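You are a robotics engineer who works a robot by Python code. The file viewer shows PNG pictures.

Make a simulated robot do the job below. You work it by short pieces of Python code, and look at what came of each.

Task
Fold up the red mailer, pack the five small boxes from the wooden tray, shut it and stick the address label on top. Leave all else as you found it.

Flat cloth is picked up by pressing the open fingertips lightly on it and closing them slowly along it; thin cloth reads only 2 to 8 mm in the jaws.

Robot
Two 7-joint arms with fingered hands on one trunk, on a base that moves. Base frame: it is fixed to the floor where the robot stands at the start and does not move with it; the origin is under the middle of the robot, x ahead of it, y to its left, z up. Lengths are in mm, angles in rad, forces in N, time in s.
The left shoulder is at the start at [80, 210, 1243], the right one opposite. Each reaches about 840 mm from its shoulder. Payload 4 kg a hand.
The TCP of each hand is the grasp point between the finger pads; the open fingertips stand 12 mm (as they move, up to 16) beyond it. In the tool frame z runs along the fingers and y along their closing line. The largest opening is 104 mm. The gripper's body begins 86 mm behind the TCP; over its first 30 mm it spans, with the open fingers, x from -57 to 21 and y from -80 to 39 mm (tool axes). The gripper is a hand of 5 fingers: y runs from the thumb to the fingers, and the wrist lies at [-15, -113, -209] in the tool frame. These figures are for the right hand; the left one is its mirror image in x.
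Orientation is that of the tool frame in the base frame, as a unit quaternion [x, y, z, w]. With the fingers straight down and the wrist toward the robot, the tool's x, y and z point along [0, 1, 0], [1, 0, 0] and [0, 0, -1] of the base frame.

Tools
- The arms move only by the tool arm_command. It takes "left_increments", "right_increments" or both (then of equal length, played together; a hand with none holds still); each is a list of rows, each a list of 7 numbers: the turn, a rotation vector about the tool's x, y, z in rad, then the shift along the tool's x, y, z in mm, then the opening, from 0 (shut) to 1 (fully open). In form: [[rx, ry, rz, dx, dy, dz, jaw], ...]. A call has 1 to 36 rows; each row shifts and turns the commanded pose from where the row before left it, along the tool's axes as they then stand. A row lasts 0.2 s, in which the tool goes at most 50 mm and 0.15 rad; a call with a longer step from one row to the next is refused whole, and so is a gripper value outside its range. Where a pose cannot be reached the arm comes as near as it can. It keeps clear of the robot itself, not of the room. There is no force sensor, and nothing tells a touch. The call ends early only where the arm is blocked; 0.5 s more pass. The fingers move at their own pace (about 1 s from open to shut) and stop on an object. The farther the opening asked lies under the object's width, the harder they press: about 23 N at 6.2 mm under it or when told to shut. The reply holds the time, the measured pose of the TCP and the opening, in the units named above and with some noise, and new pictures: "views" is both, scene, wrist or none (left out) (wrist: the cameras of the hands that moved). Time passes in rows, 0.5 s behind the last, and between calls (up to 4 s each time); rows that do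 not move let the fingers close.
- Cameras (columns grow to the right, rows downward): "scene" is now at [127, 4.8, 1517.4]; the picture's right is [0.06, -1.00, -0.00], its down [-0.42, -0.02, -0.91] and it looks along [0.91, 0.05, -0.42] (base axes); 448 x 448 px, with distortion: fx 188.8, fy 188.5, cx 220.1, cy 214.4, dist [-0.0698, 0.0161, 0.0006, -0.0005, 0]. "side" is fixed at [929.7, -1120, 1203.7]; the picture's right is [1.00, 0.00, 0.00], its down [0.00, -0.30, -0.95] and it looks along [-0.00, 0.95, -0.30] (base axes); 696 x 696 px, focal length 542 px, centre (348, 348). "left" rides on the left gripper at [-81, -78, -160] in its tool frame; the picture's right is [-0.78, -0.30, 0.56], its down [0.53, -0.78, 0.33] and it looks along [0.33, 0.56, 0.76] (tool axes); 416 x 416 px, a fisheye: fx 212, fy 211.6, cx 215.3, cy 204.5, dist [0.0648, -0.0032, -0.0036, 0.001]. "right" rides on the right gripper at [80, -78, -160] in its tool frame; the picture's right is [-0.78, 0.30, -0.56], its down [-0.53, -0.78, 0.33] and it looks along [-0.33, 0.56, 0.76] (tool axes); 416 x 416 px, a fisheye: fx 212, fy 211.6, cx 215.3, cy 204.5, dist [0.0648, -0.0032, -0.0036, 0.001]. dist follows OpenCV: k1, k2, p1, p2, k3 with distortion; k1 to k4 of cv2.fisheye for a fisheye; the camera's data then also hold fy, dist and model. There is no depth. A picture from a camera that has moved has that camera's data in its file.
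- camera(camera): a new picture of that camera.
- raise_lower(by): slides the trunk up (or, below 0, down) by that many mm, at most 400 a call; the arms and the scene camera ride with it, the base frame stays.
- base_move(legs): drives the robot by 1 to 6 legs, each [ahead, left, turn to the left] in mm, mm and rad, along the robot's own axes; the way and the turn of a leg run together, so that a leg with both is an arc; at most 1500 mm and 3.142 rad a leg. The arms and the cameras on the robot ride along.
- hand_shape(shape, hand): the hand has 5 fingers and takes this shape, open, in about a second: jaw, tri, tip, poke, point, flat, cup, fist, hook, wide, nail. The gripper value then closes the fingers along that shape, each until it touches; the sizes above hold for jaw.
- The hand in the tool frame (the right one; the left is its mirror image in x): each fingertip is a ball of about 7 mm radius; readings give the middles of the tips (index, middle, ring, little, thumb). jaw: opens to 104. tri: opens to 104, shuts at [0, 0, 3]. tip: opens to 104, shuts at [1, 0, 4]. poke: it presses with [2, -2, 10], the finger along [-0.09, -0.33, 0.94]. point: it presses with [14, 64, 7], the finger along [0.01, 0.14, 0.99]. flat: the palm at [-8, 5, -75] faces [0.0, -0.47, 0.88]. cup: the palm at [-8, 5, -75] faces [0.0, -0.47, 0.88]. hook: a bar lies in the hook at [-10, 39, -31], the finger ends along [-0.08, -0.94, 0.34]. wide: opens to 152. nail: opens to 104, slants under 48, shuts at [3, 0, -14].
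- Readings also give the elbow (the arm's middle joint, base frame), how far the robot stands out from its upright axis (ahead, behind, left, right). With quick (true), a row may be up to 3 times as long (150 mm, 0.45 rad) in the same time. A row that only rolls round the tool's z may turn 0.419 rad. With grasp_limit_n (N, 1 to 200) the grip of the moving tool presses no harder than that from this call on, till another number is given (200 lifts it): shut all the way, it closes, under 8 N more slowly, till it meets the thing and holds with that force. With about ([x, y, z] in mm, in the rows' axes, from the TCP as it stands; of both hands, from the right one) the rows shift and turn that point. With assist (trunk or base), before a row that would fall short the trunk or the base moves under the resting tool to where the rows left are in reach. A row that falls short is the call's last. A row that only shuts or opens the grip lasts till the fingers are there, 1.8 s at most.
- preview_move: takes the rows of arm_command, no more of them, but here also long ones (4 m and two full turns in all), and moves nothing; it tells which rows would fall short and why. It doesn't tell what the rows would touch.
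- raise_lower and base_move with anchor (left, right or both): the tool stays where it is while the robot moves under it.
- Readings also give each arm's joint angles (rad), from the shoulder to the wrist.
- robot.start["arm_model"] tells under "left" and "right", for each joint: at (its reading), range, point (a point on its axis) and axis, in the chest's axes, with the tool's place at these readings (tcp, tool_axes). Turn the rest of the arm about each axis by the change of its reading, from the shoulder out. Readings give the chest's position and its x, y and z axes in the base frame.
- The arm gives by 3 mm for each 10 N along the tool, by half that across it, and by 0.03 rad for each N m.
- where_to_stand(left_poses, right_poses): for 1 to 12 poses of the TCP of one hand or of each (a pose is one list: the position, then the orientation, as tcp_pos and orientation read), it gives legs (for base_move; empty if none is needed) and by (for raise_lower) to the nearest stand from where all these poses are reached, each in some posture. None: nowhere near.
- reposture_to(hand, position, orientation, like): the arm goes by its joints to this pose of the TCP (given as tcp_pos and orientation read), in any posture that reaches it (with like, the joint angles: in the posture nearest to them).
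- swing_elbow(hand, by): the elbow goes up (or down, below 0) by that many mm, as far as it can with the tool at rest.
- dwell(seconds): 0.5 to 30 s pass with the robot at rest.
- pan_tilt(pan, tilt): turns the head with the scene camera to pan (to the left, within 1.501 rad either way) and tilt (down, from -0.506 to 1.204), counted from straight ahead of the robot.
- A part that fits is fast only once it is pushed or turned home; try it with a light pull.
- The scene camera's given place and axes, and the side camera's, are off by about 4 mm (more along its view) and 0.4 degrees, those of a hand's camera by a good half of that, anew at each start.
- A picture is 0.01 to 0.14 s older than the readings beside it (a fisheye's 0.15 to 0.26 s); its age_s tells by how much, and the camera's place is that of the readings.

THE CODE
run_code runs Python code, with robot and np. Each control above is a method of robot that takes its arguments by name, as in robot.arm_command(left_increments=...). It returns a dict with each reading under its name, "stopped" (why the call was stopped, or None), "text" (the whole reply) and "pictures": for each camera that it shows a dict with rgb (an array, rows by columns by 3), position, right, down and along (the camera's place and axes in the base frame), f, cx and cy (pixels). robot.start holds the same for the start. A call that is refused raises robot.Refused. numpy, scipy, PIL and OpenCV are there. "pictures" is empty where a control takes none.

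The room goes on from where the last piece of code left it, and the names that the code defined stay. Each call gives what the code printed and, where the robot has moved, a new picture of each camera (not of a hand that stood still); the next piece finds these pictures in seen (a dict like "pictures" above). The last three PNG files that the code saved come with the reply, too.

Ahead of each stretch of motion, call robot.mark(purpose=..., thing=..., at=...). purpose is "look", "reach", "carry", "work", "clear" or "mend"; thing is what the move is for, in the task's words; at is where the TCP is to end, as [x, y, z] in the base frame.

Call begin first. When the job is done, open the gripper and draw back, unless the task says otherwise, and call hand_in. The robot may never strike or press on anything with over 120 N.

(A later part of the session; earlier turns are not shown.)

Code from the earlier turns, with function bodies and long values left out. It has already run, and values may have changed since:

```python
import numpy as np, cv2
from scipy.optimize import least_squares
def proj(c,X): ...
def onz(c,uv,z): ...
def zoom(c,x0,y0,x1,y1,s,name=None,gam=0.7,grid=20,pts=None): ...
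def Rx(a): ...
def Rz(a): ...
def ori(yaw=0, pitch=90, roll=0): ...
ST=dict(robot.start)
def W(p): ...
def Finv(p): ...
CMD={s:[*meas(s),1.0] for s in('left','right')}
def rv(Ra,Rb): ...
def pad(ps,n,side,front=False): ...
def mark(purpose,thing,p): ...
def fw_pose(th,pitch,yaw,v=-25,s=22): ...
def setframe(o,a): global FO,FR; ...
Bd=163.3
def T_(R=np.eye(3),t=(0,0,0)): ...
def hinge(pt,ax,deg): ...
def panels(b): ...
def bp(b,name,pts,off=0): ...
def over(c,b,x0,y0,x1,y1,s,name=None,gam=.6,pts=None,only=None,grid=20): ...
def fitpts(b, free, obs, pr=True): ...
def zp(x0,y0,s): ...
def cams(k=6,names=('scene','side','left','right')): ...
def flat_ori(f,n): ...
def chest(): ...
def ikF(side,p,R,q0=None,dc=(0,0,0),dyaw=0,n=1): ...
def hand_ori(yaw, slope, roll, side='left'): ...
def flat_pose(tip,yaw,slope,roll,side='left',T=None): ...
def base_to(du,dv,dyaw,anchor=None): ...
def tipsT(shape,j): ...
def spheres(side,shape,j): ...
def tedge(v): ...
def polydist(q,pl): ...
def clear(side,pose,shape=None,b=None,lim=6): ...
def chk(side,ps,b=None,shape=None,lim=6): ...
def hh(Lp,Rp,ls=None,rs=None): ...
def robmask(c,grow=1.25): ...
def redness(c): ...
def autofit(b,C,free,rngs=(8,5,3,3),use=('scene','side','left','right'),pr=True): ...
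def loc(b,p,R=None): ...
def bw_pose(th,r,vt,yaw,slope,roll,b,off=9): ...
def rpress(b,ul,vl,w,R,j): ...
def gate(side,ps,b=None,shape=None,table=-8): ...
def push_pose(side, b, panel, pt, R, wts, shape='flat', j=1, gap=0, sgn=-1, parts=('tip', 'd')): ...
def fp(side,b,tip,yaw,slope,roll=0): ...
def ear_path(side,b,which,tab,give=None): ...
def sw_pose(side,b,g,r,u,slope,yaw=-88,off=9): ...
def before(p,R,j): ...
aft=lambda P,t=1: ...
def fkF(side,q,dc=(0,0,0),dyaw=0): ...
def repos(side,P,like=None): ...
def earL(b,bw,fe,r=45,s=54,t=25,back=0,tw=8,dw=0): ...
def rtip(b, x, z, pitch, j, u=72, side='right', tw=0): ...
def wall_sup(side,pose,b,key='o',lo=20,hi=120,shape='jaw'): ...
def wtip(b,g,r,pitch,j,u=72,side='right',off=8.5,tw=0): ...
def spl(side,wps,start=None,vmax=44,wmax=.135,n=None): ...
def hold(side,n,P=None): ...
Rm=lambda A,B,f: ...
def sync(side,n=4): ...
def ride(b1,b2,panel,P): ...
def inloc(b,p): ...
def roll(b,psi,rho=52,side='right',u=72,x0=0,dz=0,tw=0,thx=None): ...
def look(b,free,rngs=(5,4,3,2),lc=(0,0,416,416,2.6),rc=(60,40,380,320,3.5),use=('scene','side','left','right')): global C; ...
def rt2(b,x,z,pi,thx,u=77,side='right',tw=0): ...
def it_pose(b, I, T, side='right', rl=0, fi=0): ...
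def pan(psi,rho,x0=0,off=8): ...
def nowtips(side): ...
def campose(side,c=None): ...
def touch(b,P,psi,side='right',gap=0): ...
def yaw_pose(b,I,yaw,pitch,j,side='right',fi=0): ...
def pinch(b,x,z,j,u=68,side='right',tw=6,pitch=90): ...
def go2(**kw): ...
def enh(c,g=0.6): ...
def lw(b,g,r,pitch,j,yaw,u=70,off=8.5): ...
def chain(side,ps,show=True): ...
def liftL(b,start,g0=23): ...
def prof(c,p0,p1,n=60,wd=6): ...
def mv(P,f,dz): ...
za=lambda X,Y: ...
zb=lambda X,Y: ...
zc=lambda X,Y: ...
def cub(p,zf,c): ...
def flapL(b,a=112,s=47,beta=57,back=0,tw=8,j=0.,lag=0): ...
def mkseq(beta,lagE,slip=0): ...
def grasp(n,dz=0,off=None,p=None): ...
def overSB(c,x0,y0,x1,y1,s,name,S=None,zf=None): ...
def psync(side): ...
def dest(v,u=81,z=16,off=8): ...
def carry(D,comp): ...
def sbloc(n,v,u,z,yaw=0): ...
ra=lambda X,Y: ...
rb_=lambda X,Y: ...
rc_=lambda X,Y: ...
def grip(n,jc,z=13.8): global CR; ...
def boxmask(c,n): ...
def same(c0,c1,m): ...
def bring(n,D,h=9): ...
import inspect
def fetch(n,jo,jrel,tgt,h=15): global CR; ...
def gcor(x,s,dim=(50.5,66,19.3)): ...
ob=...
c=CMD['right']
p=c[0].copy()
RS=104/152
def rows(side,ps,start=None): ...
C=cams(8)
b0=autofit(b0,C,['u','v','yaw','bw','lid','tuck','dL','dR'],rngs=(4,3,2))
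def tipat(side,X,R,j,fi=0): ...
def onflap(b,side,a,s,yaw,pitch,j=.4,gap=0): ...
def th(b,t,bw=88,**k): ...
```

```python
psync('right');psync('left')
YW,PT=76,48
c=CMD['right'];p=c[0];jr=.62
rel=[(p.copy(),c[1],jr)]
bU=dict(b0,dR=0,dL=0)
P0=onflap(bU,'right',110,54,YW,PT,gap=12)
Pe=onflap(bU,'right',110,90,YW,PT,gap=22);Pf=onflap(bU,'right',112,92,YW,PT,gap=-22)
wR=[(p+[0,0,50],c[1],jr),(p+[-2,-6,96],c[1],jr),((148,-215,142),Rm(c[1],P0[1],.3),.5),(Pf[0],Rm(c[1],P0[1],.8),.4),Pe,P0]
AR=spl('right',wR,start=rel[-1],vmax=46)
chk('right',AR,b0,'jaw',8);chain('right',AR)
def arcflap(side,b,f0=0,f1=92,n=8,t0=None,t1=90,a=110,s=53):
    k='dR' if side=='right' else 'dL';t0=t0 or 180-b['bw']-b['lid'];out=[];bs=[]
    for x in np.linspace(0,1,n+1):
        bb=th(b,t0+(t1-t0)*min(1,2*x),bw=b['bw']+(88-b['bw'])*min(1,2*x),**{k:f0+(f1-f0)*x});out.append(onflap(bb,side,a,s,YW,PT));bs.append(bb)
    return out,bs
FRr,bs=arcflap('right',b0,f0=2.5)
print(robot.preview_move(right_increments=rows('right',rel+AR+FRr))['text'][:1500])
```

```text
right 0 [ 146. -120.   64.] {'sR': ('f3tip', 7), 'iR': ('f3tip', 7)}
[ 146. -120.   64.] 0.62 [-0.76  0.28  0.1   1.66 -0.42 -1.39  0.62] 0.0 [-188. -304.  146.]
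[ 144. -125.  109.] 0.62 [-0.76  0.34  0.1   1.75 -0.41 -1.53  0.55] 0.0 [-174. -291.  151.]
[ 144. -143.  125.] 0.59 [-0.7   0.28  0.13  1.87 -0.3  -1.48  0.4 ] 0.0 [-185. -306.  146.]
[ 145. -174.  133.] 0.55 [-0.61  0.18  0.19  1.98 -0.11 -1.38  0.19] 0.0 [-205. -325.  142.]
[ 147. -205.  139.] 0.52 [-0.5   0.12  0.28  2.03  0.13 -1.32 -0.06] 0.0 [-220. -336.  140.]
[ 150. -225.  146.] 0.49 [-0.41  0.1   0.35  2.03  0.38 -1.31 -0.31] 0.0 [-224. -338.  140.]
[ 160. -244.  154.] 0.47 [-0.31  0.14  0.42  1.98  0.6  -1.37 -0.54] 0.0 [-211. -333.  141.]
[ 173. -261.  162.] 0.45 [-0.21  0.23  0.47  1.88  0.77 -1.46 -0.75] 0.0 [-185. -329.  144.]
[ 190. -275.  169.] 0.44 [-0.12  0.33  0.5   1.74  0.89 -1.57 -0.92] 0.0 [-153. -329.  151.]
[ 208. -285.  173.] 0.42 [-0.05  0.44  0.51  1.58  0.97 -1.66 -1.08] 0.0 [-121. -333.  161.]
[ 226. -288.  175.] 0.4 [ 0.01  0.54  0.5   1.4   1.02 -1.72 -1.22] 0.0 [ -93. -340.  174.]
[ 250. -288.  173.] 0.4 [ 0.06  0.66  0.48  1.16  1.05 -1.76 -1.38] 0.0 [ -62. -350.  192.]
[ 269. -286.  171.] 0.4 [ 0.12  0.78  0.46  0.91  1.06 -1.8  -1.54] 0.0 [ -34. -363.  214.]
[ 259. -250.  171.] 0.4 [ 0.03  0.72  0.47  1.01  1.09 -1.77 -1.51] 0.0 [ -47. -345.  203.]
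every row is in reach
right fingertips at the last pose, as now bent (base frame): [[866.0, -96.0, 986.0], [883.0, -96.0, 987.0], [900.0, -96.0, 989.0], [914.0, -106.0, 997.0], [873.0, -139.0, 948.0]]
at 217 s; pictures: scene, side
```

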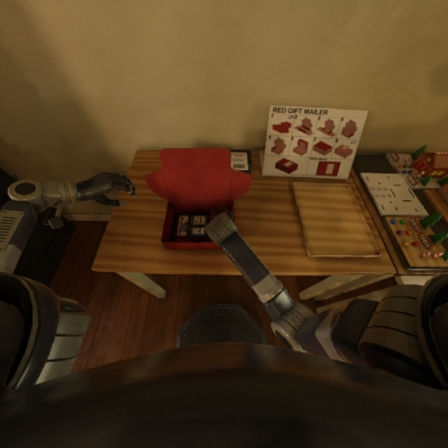

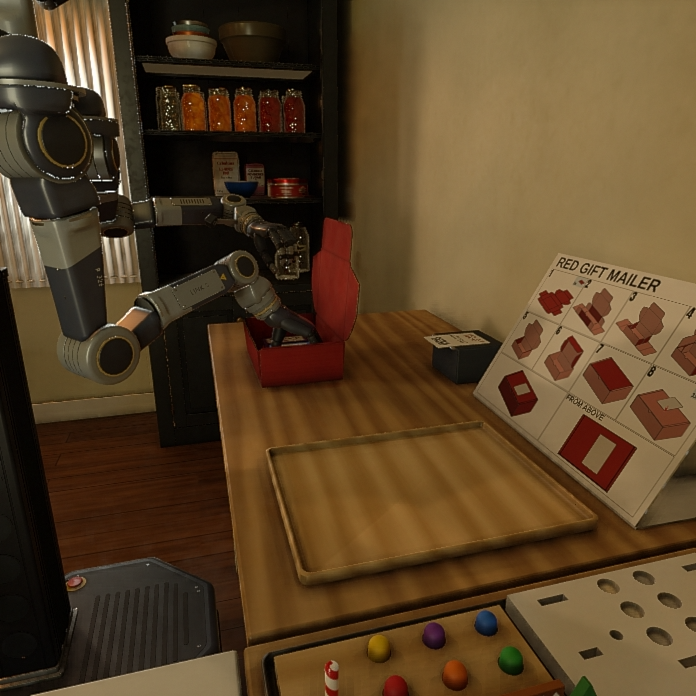

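```python
def dist(side,P,b,pan):
    nm,P_,r_=spheres(side,'jaw',P[2]);X=P[0]+P_@P[1].T;M,pl=panels(b)[pan];q=(X-M[:3,3])@M[:3,:3]
    d=np.hypot(polydist(q[:,:2],pl),q[:,2])-r_-1.5;k=d.argmin();return round(float(d[k]),1),nm[k],q[k].round()
for yw,pt in((-45,55),(-35,50),(-25,45)):
    Rs=ori(yw,pt);PS_=tipat('left',bp(b0,'lid',(240.3+112,80),25)[0],Rs,.3,fi=3)
    d=dist('left',PS_,b0,'lid');PS_=(PS_[0]+[d[0]-4,0,0],Rs,.3)
    print(yw,pt,PS_[0].round(),dist('left',PS_,b0,'lid'),inloc(b0,PS_[0]+tipsT('jaw',.3)*[-1,1,1]@Rs.T).round().tolist(),clear('left',PS_,'jaw',b0,10));print(ikF('left',PS_[0],Rs,np.array(ST['left_joint angles']))[:3])
```

```text
-45 55 [184.   1. 168.] (4.0, 'f3tip', array([353.,  80.,  13.])) [[132.0, 41.0, 177.0], [145.0, 52.0, 177.0], [155.0, 65.0, 181.0], [161.0, 80.0, 191.0], [110.0, 72.0, 152.0]] {'lid': ('f3tip', 5), 'tuck': ('f3d', 10)}
(array([ 1.44627011,  0.7997764 , -1.6934365 ,  1.82761522,  1.54493486,
       -0.56219326, -0.79460958]), np.float64(0.006462559657267671), array([-224.77560728,  289.2523815 ,  231.81799996]))
-35 50 [190.  -7. 167.] (4.0, 'f3tip', array([353.,  80.,  13.])) [[140.0, 35.0, 178.0], [151.0, 49.0, 178.0], [159.0, 63.0, 182.0], [161.0, 80.0, 191.0], [115.0, 61.0, 149.0]] {'lid': ('f3tip', 5)}
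(array([ 1.67729503,  0.3903439 , -1.72377702,  1.89770878,  1.17386847,
       -0.65042807, -0.77326612]), np.float64(0.007550093623356524), array([-264.02691863,  185.70191731,  163.04057287]))
-25 45 [196. -13. 166.] (4.0, 'f2tip', array([344.,  63.,  13.])) [[148.0, 32.0, 179.0], [156.0, 47.0, 179.0], [161.0, 63.0, 182.0], [160.0, 80.0, 191.0], [121.0, 52.0, 147.0]] {'lid': ('f2tip', 5)}
(array([ 1.8375    ,  0.40548891, -2.03694632,  1.93095741,  0.80910931,
       -0.33137849, -0.44437023]), np.float64(0.02228788774845215), array([-282.53307516,  188.92311392,  167.16383526]))
at 217 s; pictures: none, as the robot has not moved
```

```python
Rs=ori(-42,52);PS_=tipat('left',bp(b0,'lid',(240.3+112,80),25)[0],Rs,.3,fi=3);d=dist('left',PS_,b0,'lid');PS_=(PS_[0]+[d[0]-4,0,0],Rs,.3)
cl_=CMD['left'];AL=spl('left',[((164,60,174),Rm(cl_[1],Rs,.7),.3),(PS_[0]+[-10,8,0],Rs,.3),PS_],n=8)
AL=pad(AL,len(AR),'left',front=True);chk('left',AL,b0,'jaw',8);hh(AL,AR,'jaw','jaw')
t=robot.preview_move(left_increments=rows('left',AL),right_increments=rows('right',AR))['text'];assert 'every row' in t,t
mark('clear','green small box',AR[1][0]);go2(R=rel,quiet=True)
mark('reach','right dust flap of the mailer lid',AR[-1][0]);go2(L=AL,R=AR)
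b1=look(b0,['u','v','yaw','bw','lid','tuck','dL','dR'],rngs=(4,3,2),lc=(60,40,416,380,3),rc=(40,40,380,380,3))
print(inloc(b1,nowtips('right')).round(),inloc(b1,nowtips('left')).round())
```

```text
left 13 [187.  -2. 167.] {'lid': ('f3tip', 5)}
hand-hand (185, 0, 'f0d', 'cam')
t 222.1
left p [188.3  -2.9 169.2] err [ 1.7 -1.1  2.3] rot [-0.3  0.2 -0.1] w 31.5 jaw q [1.435, 0.967, -1.866, 1.85, 1.707, -0.265, -0.833] el [-217.  319.  273.]
right p [ 257.  -253.6  169.7] err [-1.9 -3.8 -1.7] rot [-0.3 -0.3  0.3] w 43.4 wide q [0.033, 0.693, 0.454, 1.042, 1.117, -1.765, -1.499] el [ -53. -350.  198.]
{'u': '62.7±0.3', 'v': '-59.0±0.4', 'yaw': '0.4±0.2', 'bw': '85.0±0.8', 'lid': '1.2±1.3', 'tuck': '4.4±2.1', 'dL': '-0.7±4.1', 'dR': '1.7±1.3'} {'scene': 199, 'side': 110, 'left': 66, 'right': 140} med 0.4
[[ 193. -172.  185.]
 [ 209. -175.  185.]
 [ 225. -183.  188.]
 [ 237. -193.  199.]
 [ 188. -214.  147.]] [[138.  36. 180.]
 [149.  49. 180.]
 [159.  62. 184.]
 [164.  77. 194.]
 [114.  66. 152.]]
at 222 s; pictures: scene, right, left, side, a.png, b.png, c.png
```

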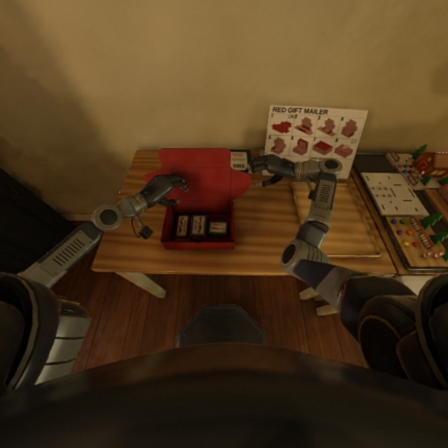

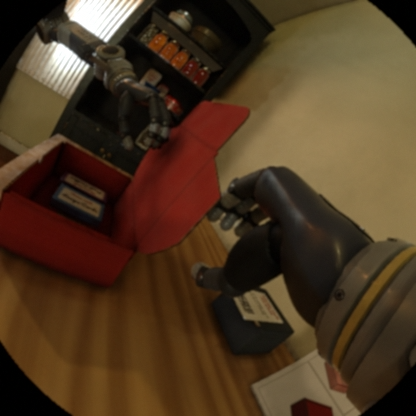

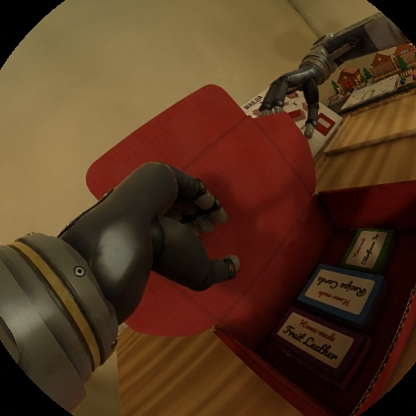

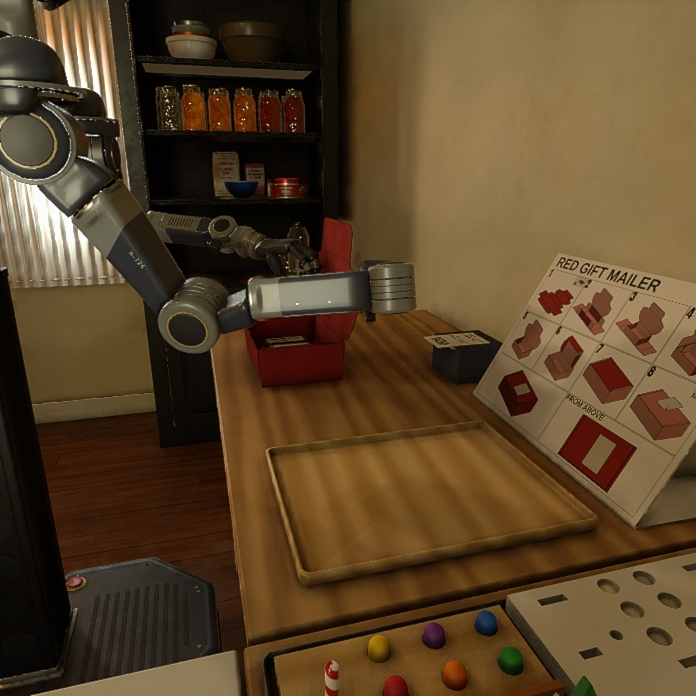

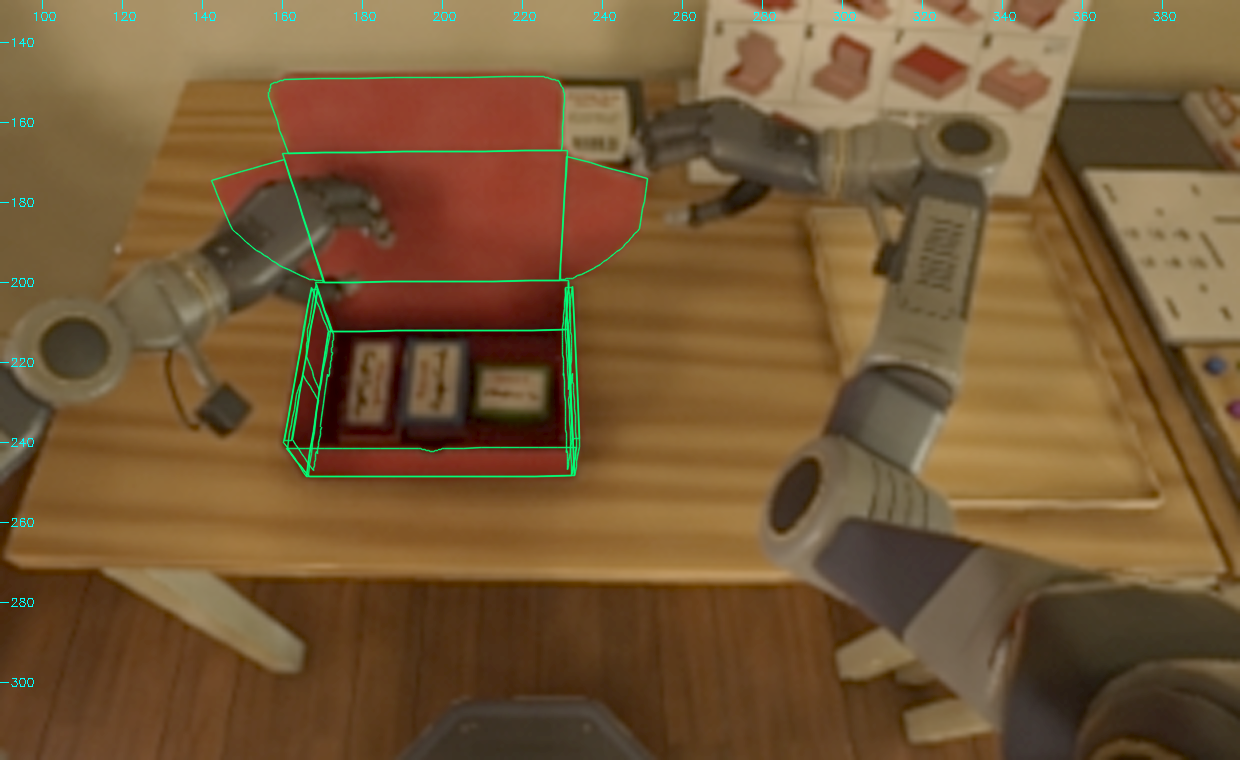

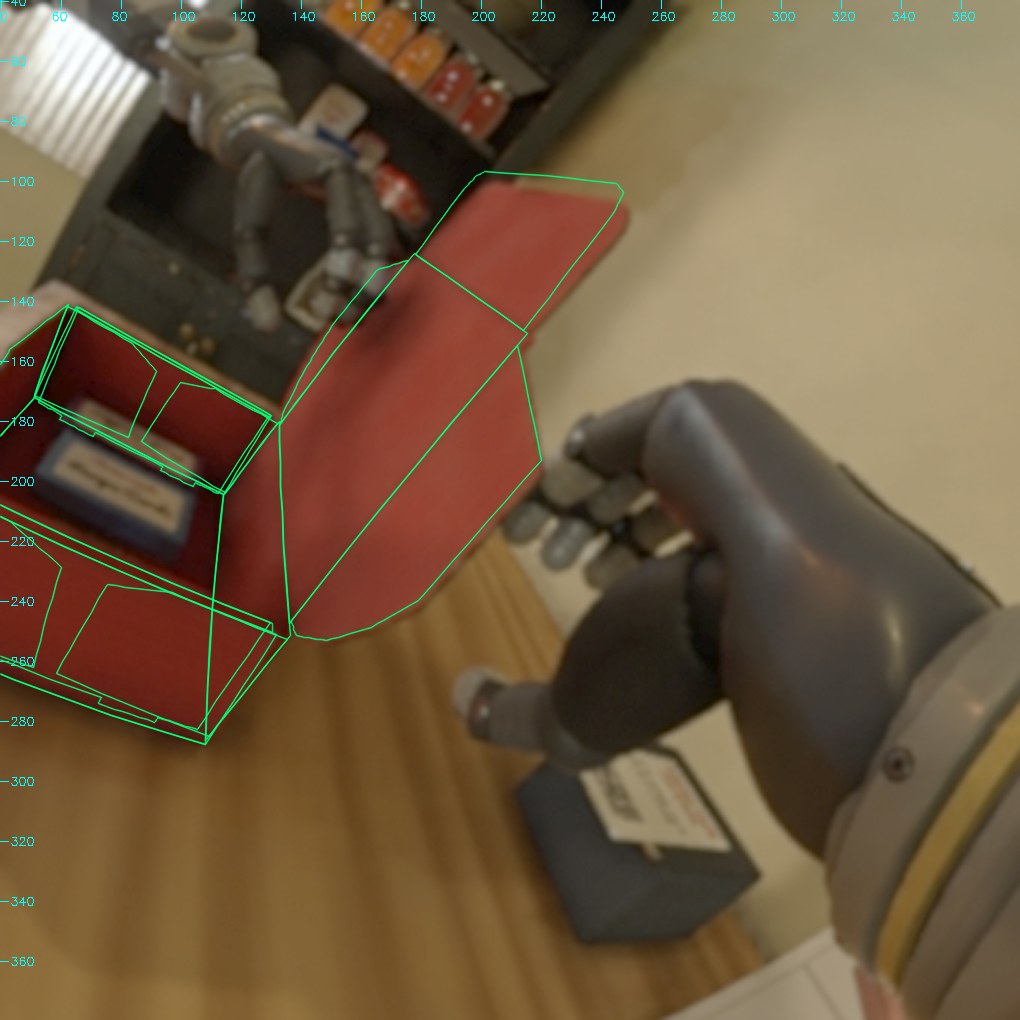

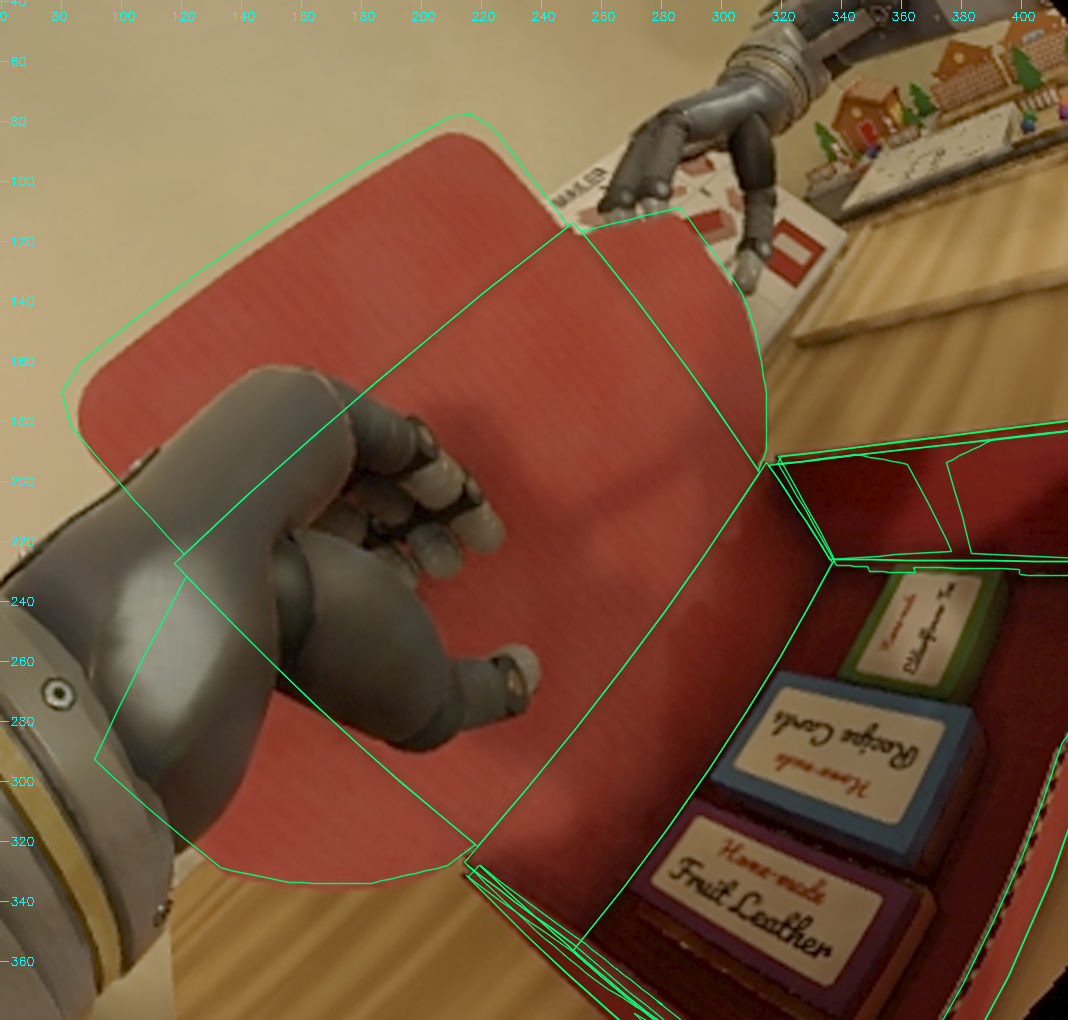

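```python
C=cams(10);CLAB=[dict(C)]
src=inspect.getsource(panels)
src=src.replace("def panels(b):\n","def panels(b):\n    LL=b.get('LL',159.7);TL=b.get('TL',73);TW=b.get('TW',110);LW=b.get('LW',114.5);DD=b.get('DD',68.2);H2=b.get('H2',77);a0=Bd+H2;a1=a0+LL\n")
src=src.replace("[(Bd,-123),(Bd+Hh,-123),(Bd+Hh,123),(Bd,123)]","[(Bd,-123),(a0,-123),(a0,123),(Bd,123)]").replace("hinge((Bd+Hh,0)","hinge((a0,0)")
src=src.replace("[(240.3,-114.5),(400,-114.5),(400,114.5),(240.3,114.5)]","[(a0,-LW),(a1,-LW),(a1,LW),(a0,LW)]")
src=src.replace("hinge((400,0)","hinge((a1,0)").replace("[(400,-110),(458,-110),(469,-105),(473,-94),(473,94),(469,105),(458,110),(400,110)]","[(a1,-TW),(a1+TL-15,-TW),(a1+TL-4.4,4.4-TW),(a1+TL,15-TW),(a1+TL,TW-15),(a1+TL-4.4,TW-4.4),(a1+TL-15,TW),(a1,TW)]")
src=src.replace("hinge((0,s*114.5)","hinge((0,s*LW)").replace("[(242,114.5),(245,128),(265,152),(290,171),(313,182.7),(372,182.7),(394,114.5)]","[(a0+1.7,LW),(a0+4.7,LW+13.5),(a0+24.7,LW+37.5*DD/68.2),(a0+49.7,LW+56.5*DD/68.2),(a0+72.7,LW+DD),(a1-28,LW+DD),(a1-6,LW)]")
panels_src=src;exec(src)
b1=dict(b0,LL=159.7,TL=68,TW=110,LW=114.5,DD=68.2,H2=77,tuck=0,dL=0,dR=0)
b1=autofit(b1,C,['u','v','yaw','bw','lid','TL','TW','LL','LW','DD','dR','tuck'],rngs=(4,3,2,2))
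over(C['right'],b1,40,70,300,310,4.4,'b.png');over(C['left'],b1,60,60,416,360,3.3,'c.png');over(C['side'],b1,230,200,380,400,5.5,'a.png')
```

```text
{'u': '62.7±0.3', 'v': '-59.0±0.4', 'yaw': '0.2±0.2', 'bw': '84.8±0.9', 'lid': '0.6±1.5', 'TL': '68.0±26.7', 'TW': '110.0±26.7', 'LL': '135.7±25.1', 'LW': '126.4±26.2', 'DD': '68.2±26.7', 'dR': '3.4±23.3', 'tuck': '5.0±2.6'} {'scene': 169, 'side': 95, 'left': 46, 'right': 126} med 0.31
at 222 s; pictures: b.png, c.png, a.png
```

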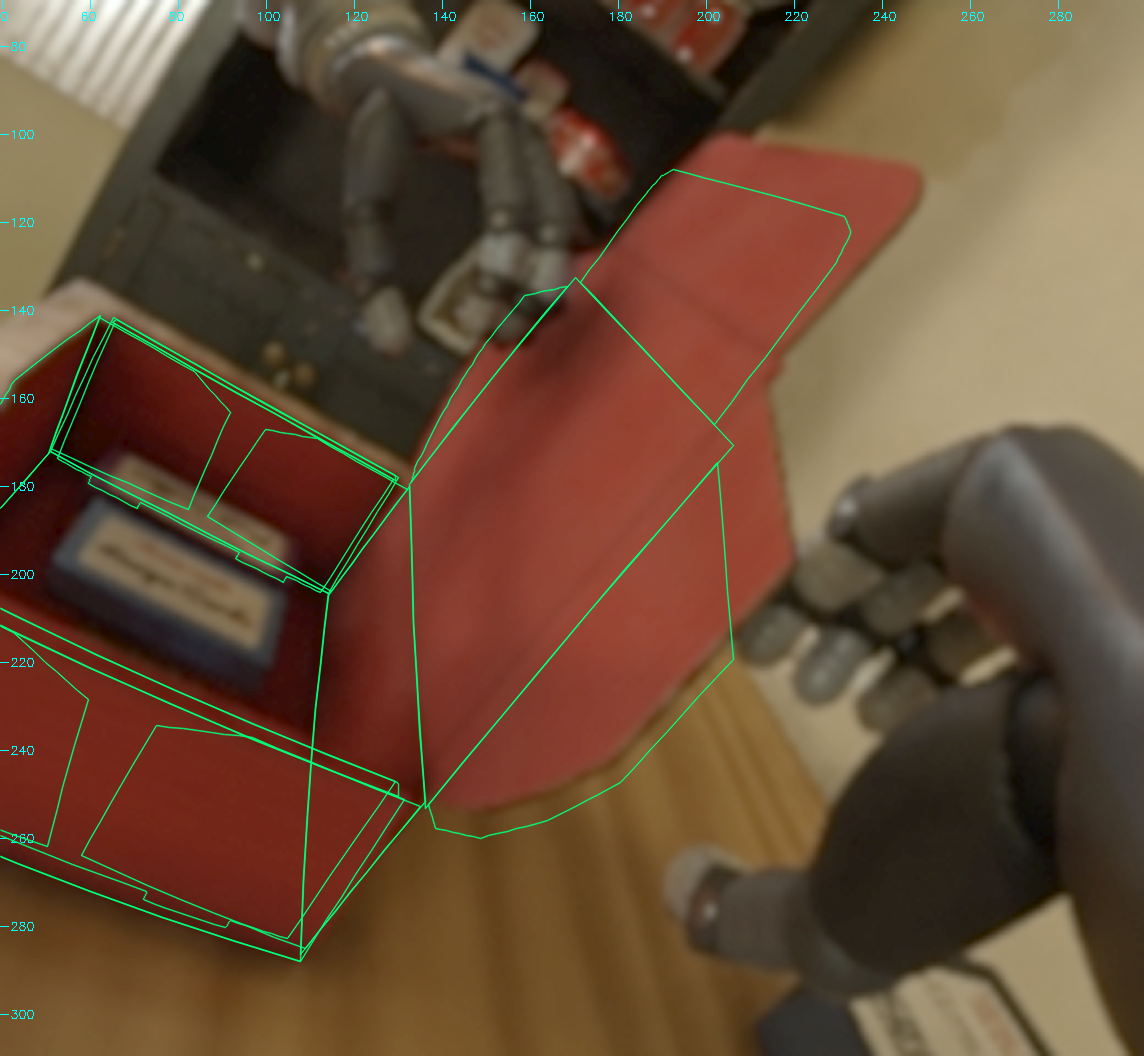

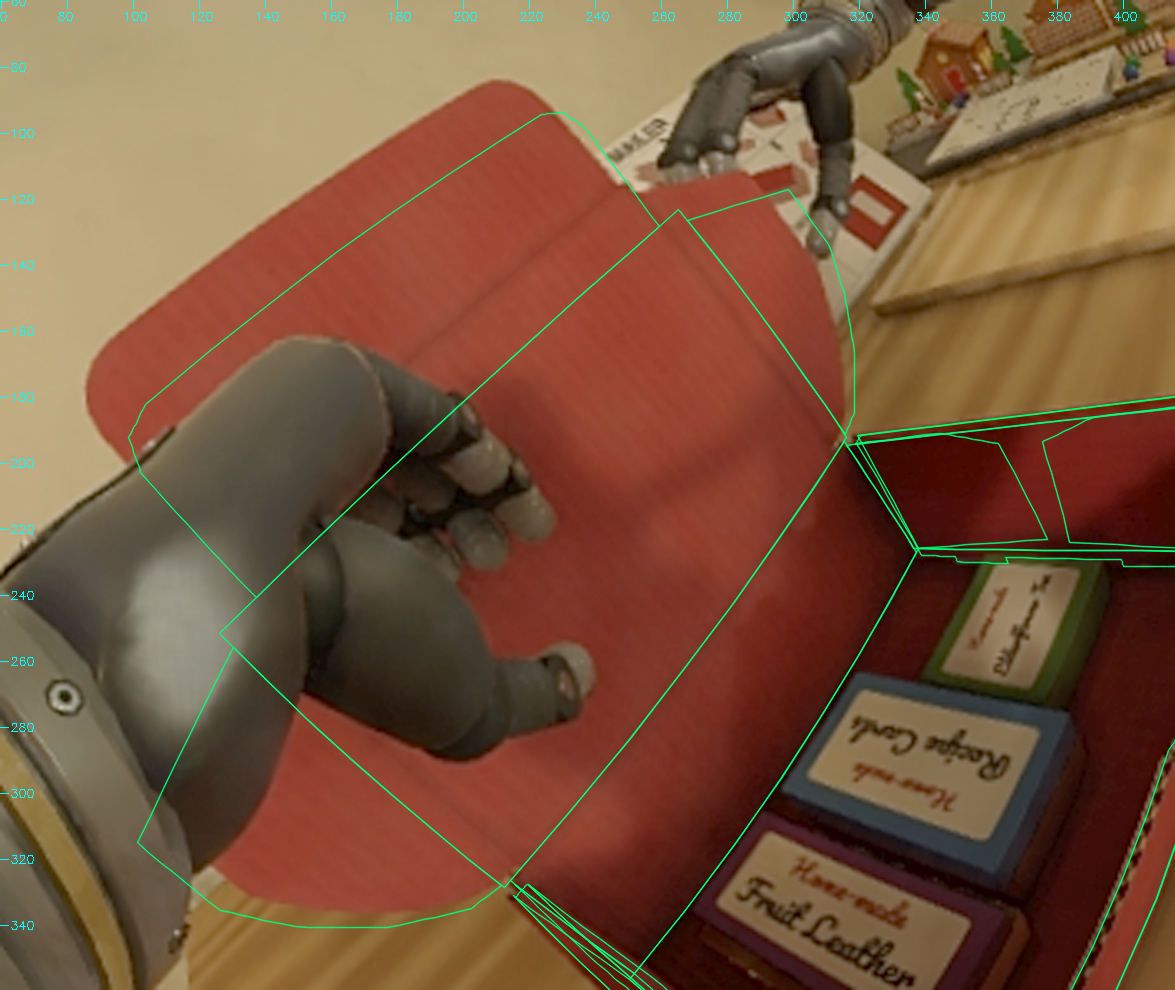

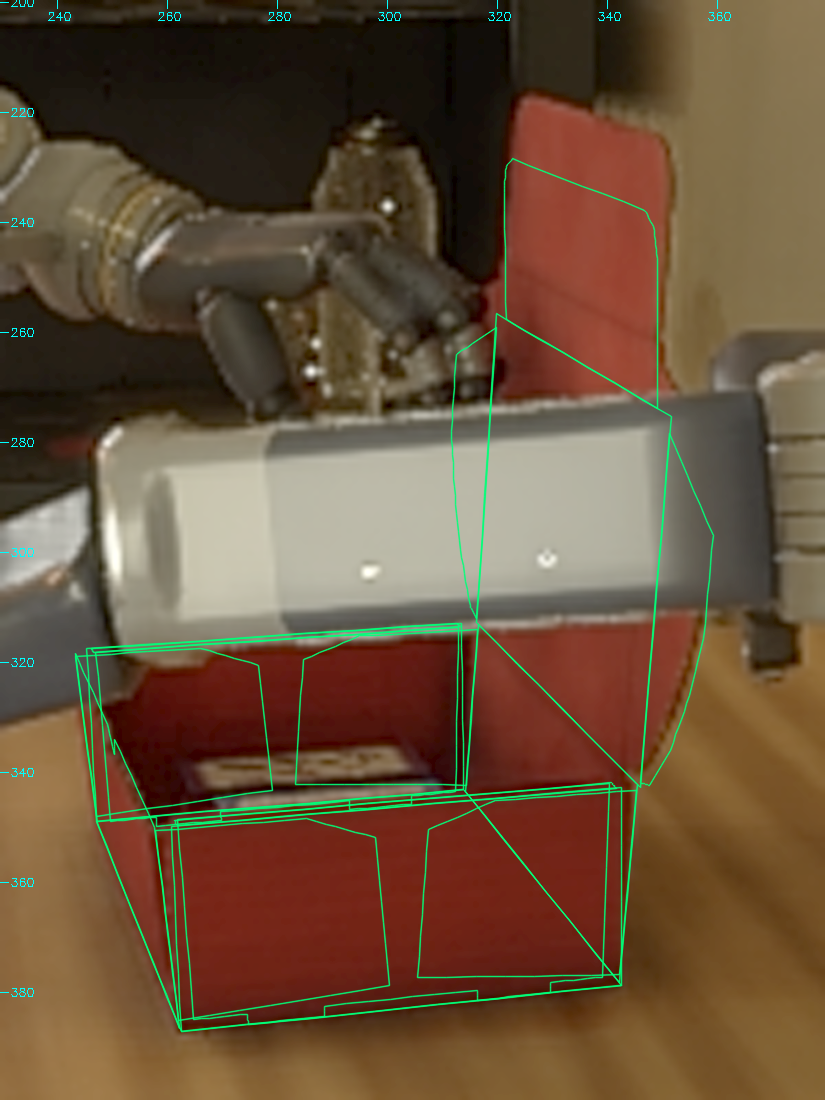

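```python
s_=inspect.getsource(autofit)
s_=s_.replace("samp.append((n,pl[i]+(pl[i+1]-pl[i])*t,(pl[i+1]-pl[i])/l))","samp.append((n,i,t,1/l))")
i0=s_.index("    pn=[s[0]");i1=s_.index("    for rg in rngs")
s_=s_[:i0]+'''    q=0;tq=1
    pn_=np.array([s[0] for s in samp]);ei=np.array([s[1] for s in samp]);tt=np.array([s[2] for s in samp]);il=np.array([s[3] for s in samp]);idx={n:np.where(pn_==n)[0] for n in set(pn_)}
    def pts3(b,q):
        P=panels(b);X=np.zeros((len(samp),3))
        for n,ii in idx.items():
            M,pl=P[n];pl=np.array(pl+[pl[0]],float);t=(tt[ii]+q*il[ii])[:,None];a=pl[ei[ii]]*(1-t)+pl[ei[ii]+1]*t;X[ii]=a@M[:3,:2].T+M[:3,3]
        return W(X)
'''+s_[i1:]
autofit_src=s_;exec(s_)
b1=dict(b0,LL=158.5,TL=69,TW=110,LW=114.5,DD=68.2,H2=77,tuck=0,dL=0,dR=0,bw=85.5,lid=1)
b1=autofit(b1,C,['u','v','yaw','bw','lid','TL','TW','LL','DD','dR','tuck'],rngs=(4,3,2,2))
over(C['right'],b1,40,70,300,310,4.4,'b.png');over(C['left'],b1,60,60,416,360,3.3,'c.png');over(C['side'],b1,230,200,380,400,5.5,'a.png')
```

```text
{'u': '62.8±0.3', 'v': '-59.1±0.4', 'yaw': '0.3±0.2', 'bw': '85.2±0.8', 'lid': '0.2±1.2', 'TL': '70.8±1.2', 'TW': '105.9±0.9', 'LL': '155.2±1.1', 'DD': '65.0±1.0', 'dR': '0.7±1.2', 'tuck': '0.6±1.8'} {'scene': 203, 'side': 107, 'left': 83, 'right': 156} med 0.31
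at 222 s; pictures: b.png, c.png, a.png
```

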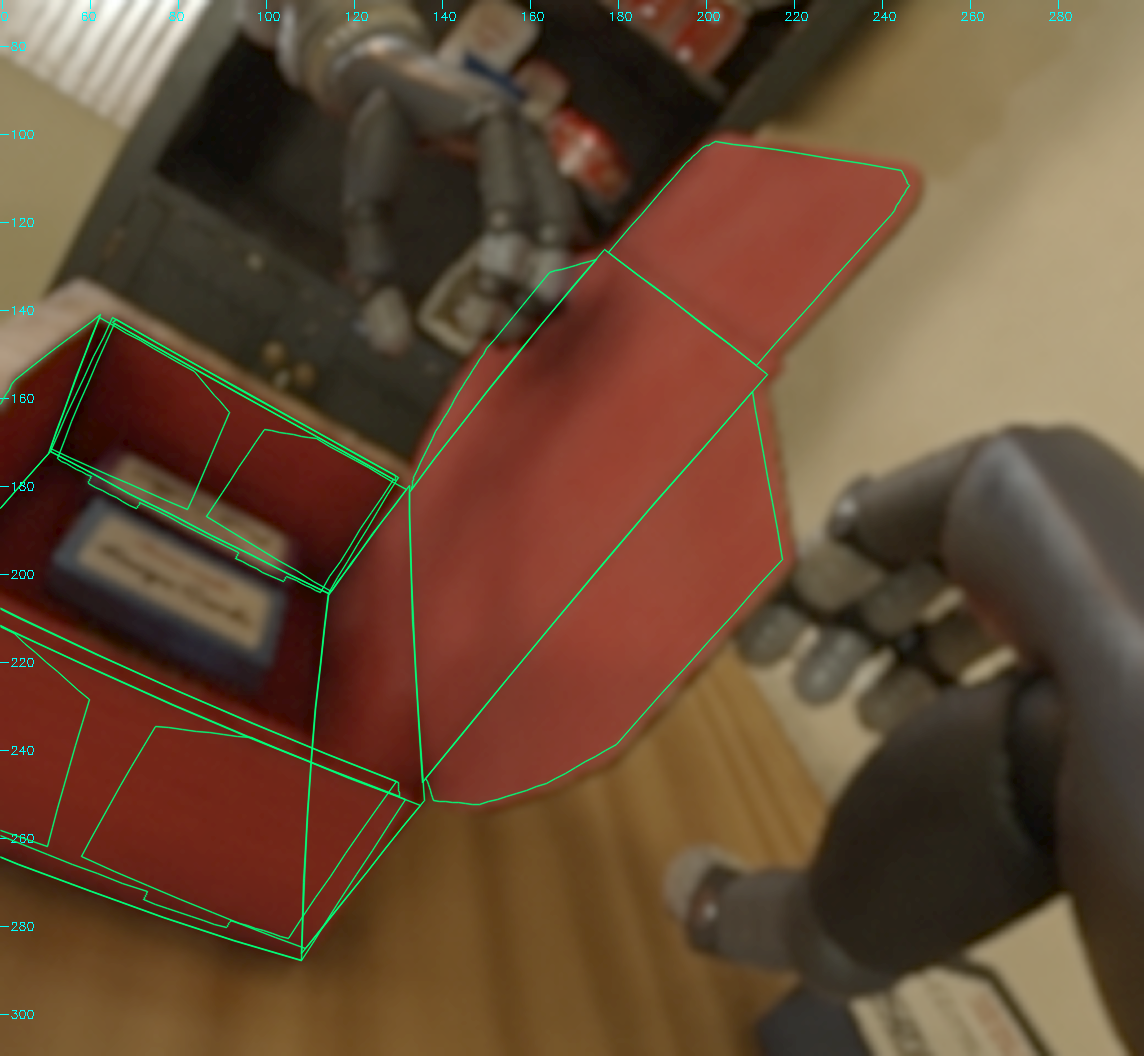

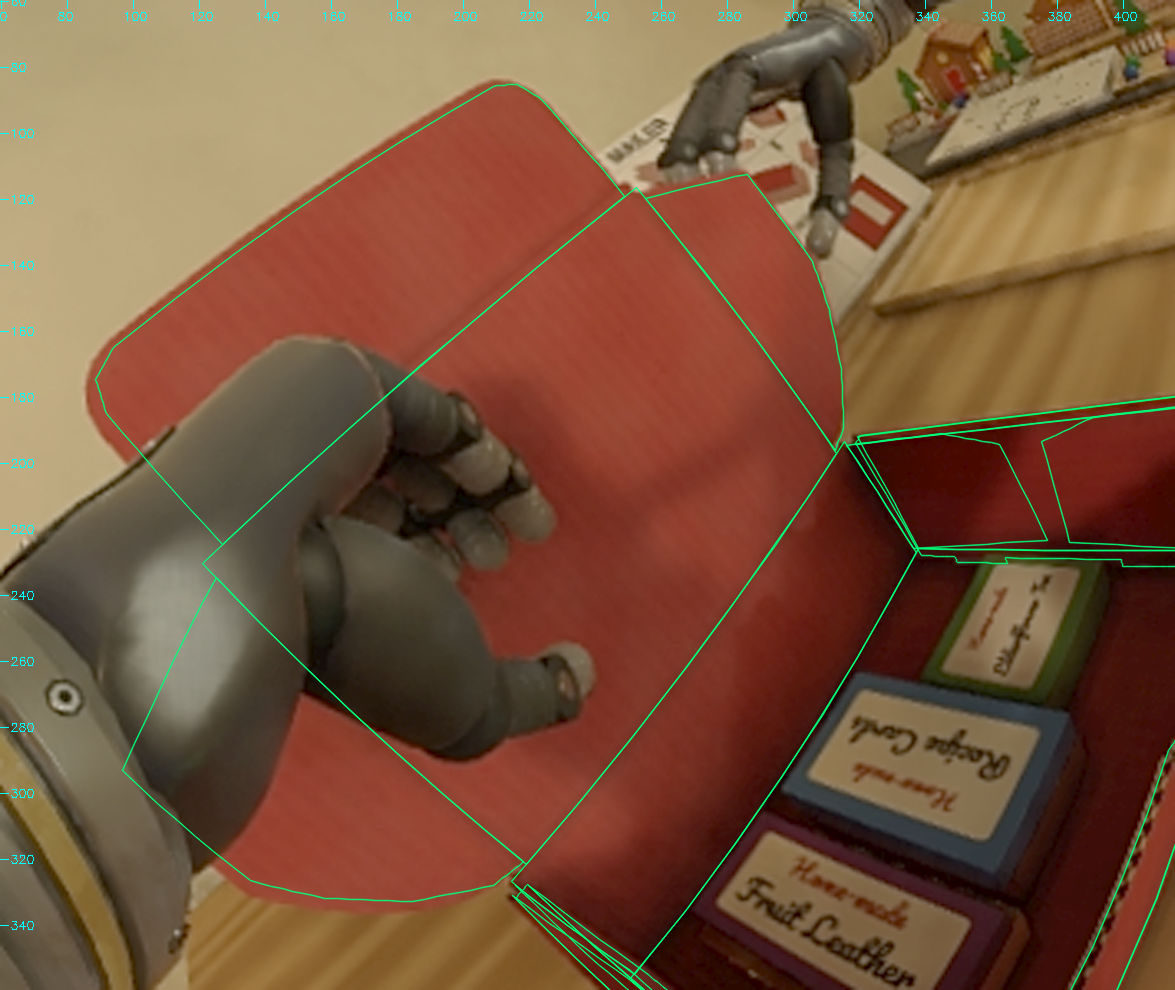

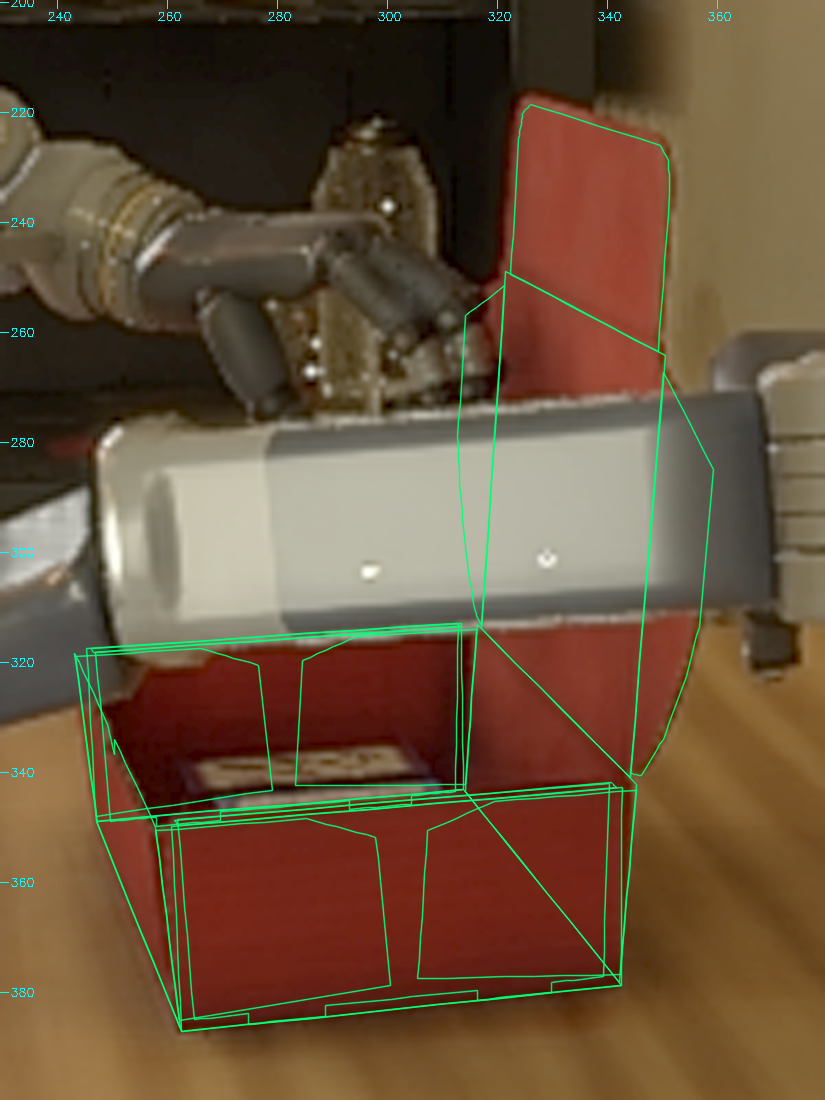

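```python
b1=dict(b1,LL=158.5,TL=70,TW=108.5,DD=67.5,dR=0,tuck=0,bw=85.4,lid=0.3)
psync('right')
def arcflap(side,b,f0=0,f1=92,n=8,t1=91.5,a=108,s=52):
    k='dR' if side=='right' else 'dL';t0=180-b['bw']-b['lid'];out=[];bs=[]
    for x in np.linspace(0,1,n+1):
        y=min(1,3*x);bb=th(b,t0+(t1-t0)*y,bw=b['bw']+(87-b['bw'])*y,**{k:f0+(f1-f0)*x});out.append(onflap(bb,side,a,s,YW,PT));bs.append(bb)
    return out,bs
FRr,bs=arcflap('right',b1,f0=0,f1=90,n=7)
chk('right',FRr,bs,'jaw',4)
t=robot.preview_move(right_increments=rows('right',FRr))['text'];assert 'every row' in t,t
mark('work','right dust flap of the mailer lid',FRr[-1][0]);go2(R=FRr)
b2=look(bs[-1],['u','v','yaw','bw','lid','dR'],rngs=(6,4,3,2),lc=(60,40,416,380,3),rc=(40,40,380,380,3))
print(inloc(b2,nowtips('right')).round(),inloc(b2,nowtips('left')).round())
```

```text
right 0 [ 250. -248.  170.] {'dR': ('f0d', -5)}
right 1 [ 235. -249.  171.] {'dR': ('f0d', -2)}
right 2 [ 220. -247.  171.] {'dR': ('f0d', 0)}
right 3 [ 208. -243.  171.] {'dR': ('f0tip', 0)}
right 4 [ 199. -236.  171.] {'dR': ('f0tip', 0)}
right 5 [ 191. -227.  172.] {'dR': ('f0tip', 0)}
right 6 [ 185. -217.  172.] {'dR': ('f0tip', 0)}
right 7 [ 182. -205.  172.] {'dR': ('f0tip', 0)}
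t 224.1
left p [188.1  -2.9 169.3] err [ 1.5 -1.   2.4] rot [-0.2  0.3 -0. ] w 31.5 jaw q [1.435, 0.965, -1.866, 1.848, 1.709, -0.267, -0.836] el [-218.  321.  274.]
right p [ 180.9 -203.1  171.5] err [-1.1  2.1 -0.4] rot [-0.5 -0.2  0.3] w 43.4 wide q [-0.164, 0.419, 0.503, 1.443, 1.211, -1.714, -1.353] el [-129. -325.  159.]
{'u': '42.8±0.9', 'v': '-14.3±1.1', 'yaw': '-15.5±0.5', 'bw': '81.2±1.7', 'lid': '6.8±2.4', 'dR': '128.3±26.7'} {'scene': 118, 'side': 33, 'left': 46, 'right': 86} med 0.42
[[ 179. -123.  188.]
 [ 196. -122.  188.]
 [ 213. -125.  191.]
 [ 226. -131.  201.]
 [ 186. -165.  150.]] [[154.  35. 180.]
 [161.  50. 180.]
 [167.  66. 183.]
 [169.  82. 194.]
 [122.  57. 152.]]
at 224 s; pictures: scene, right, side, a.png, b.png, c.png
```

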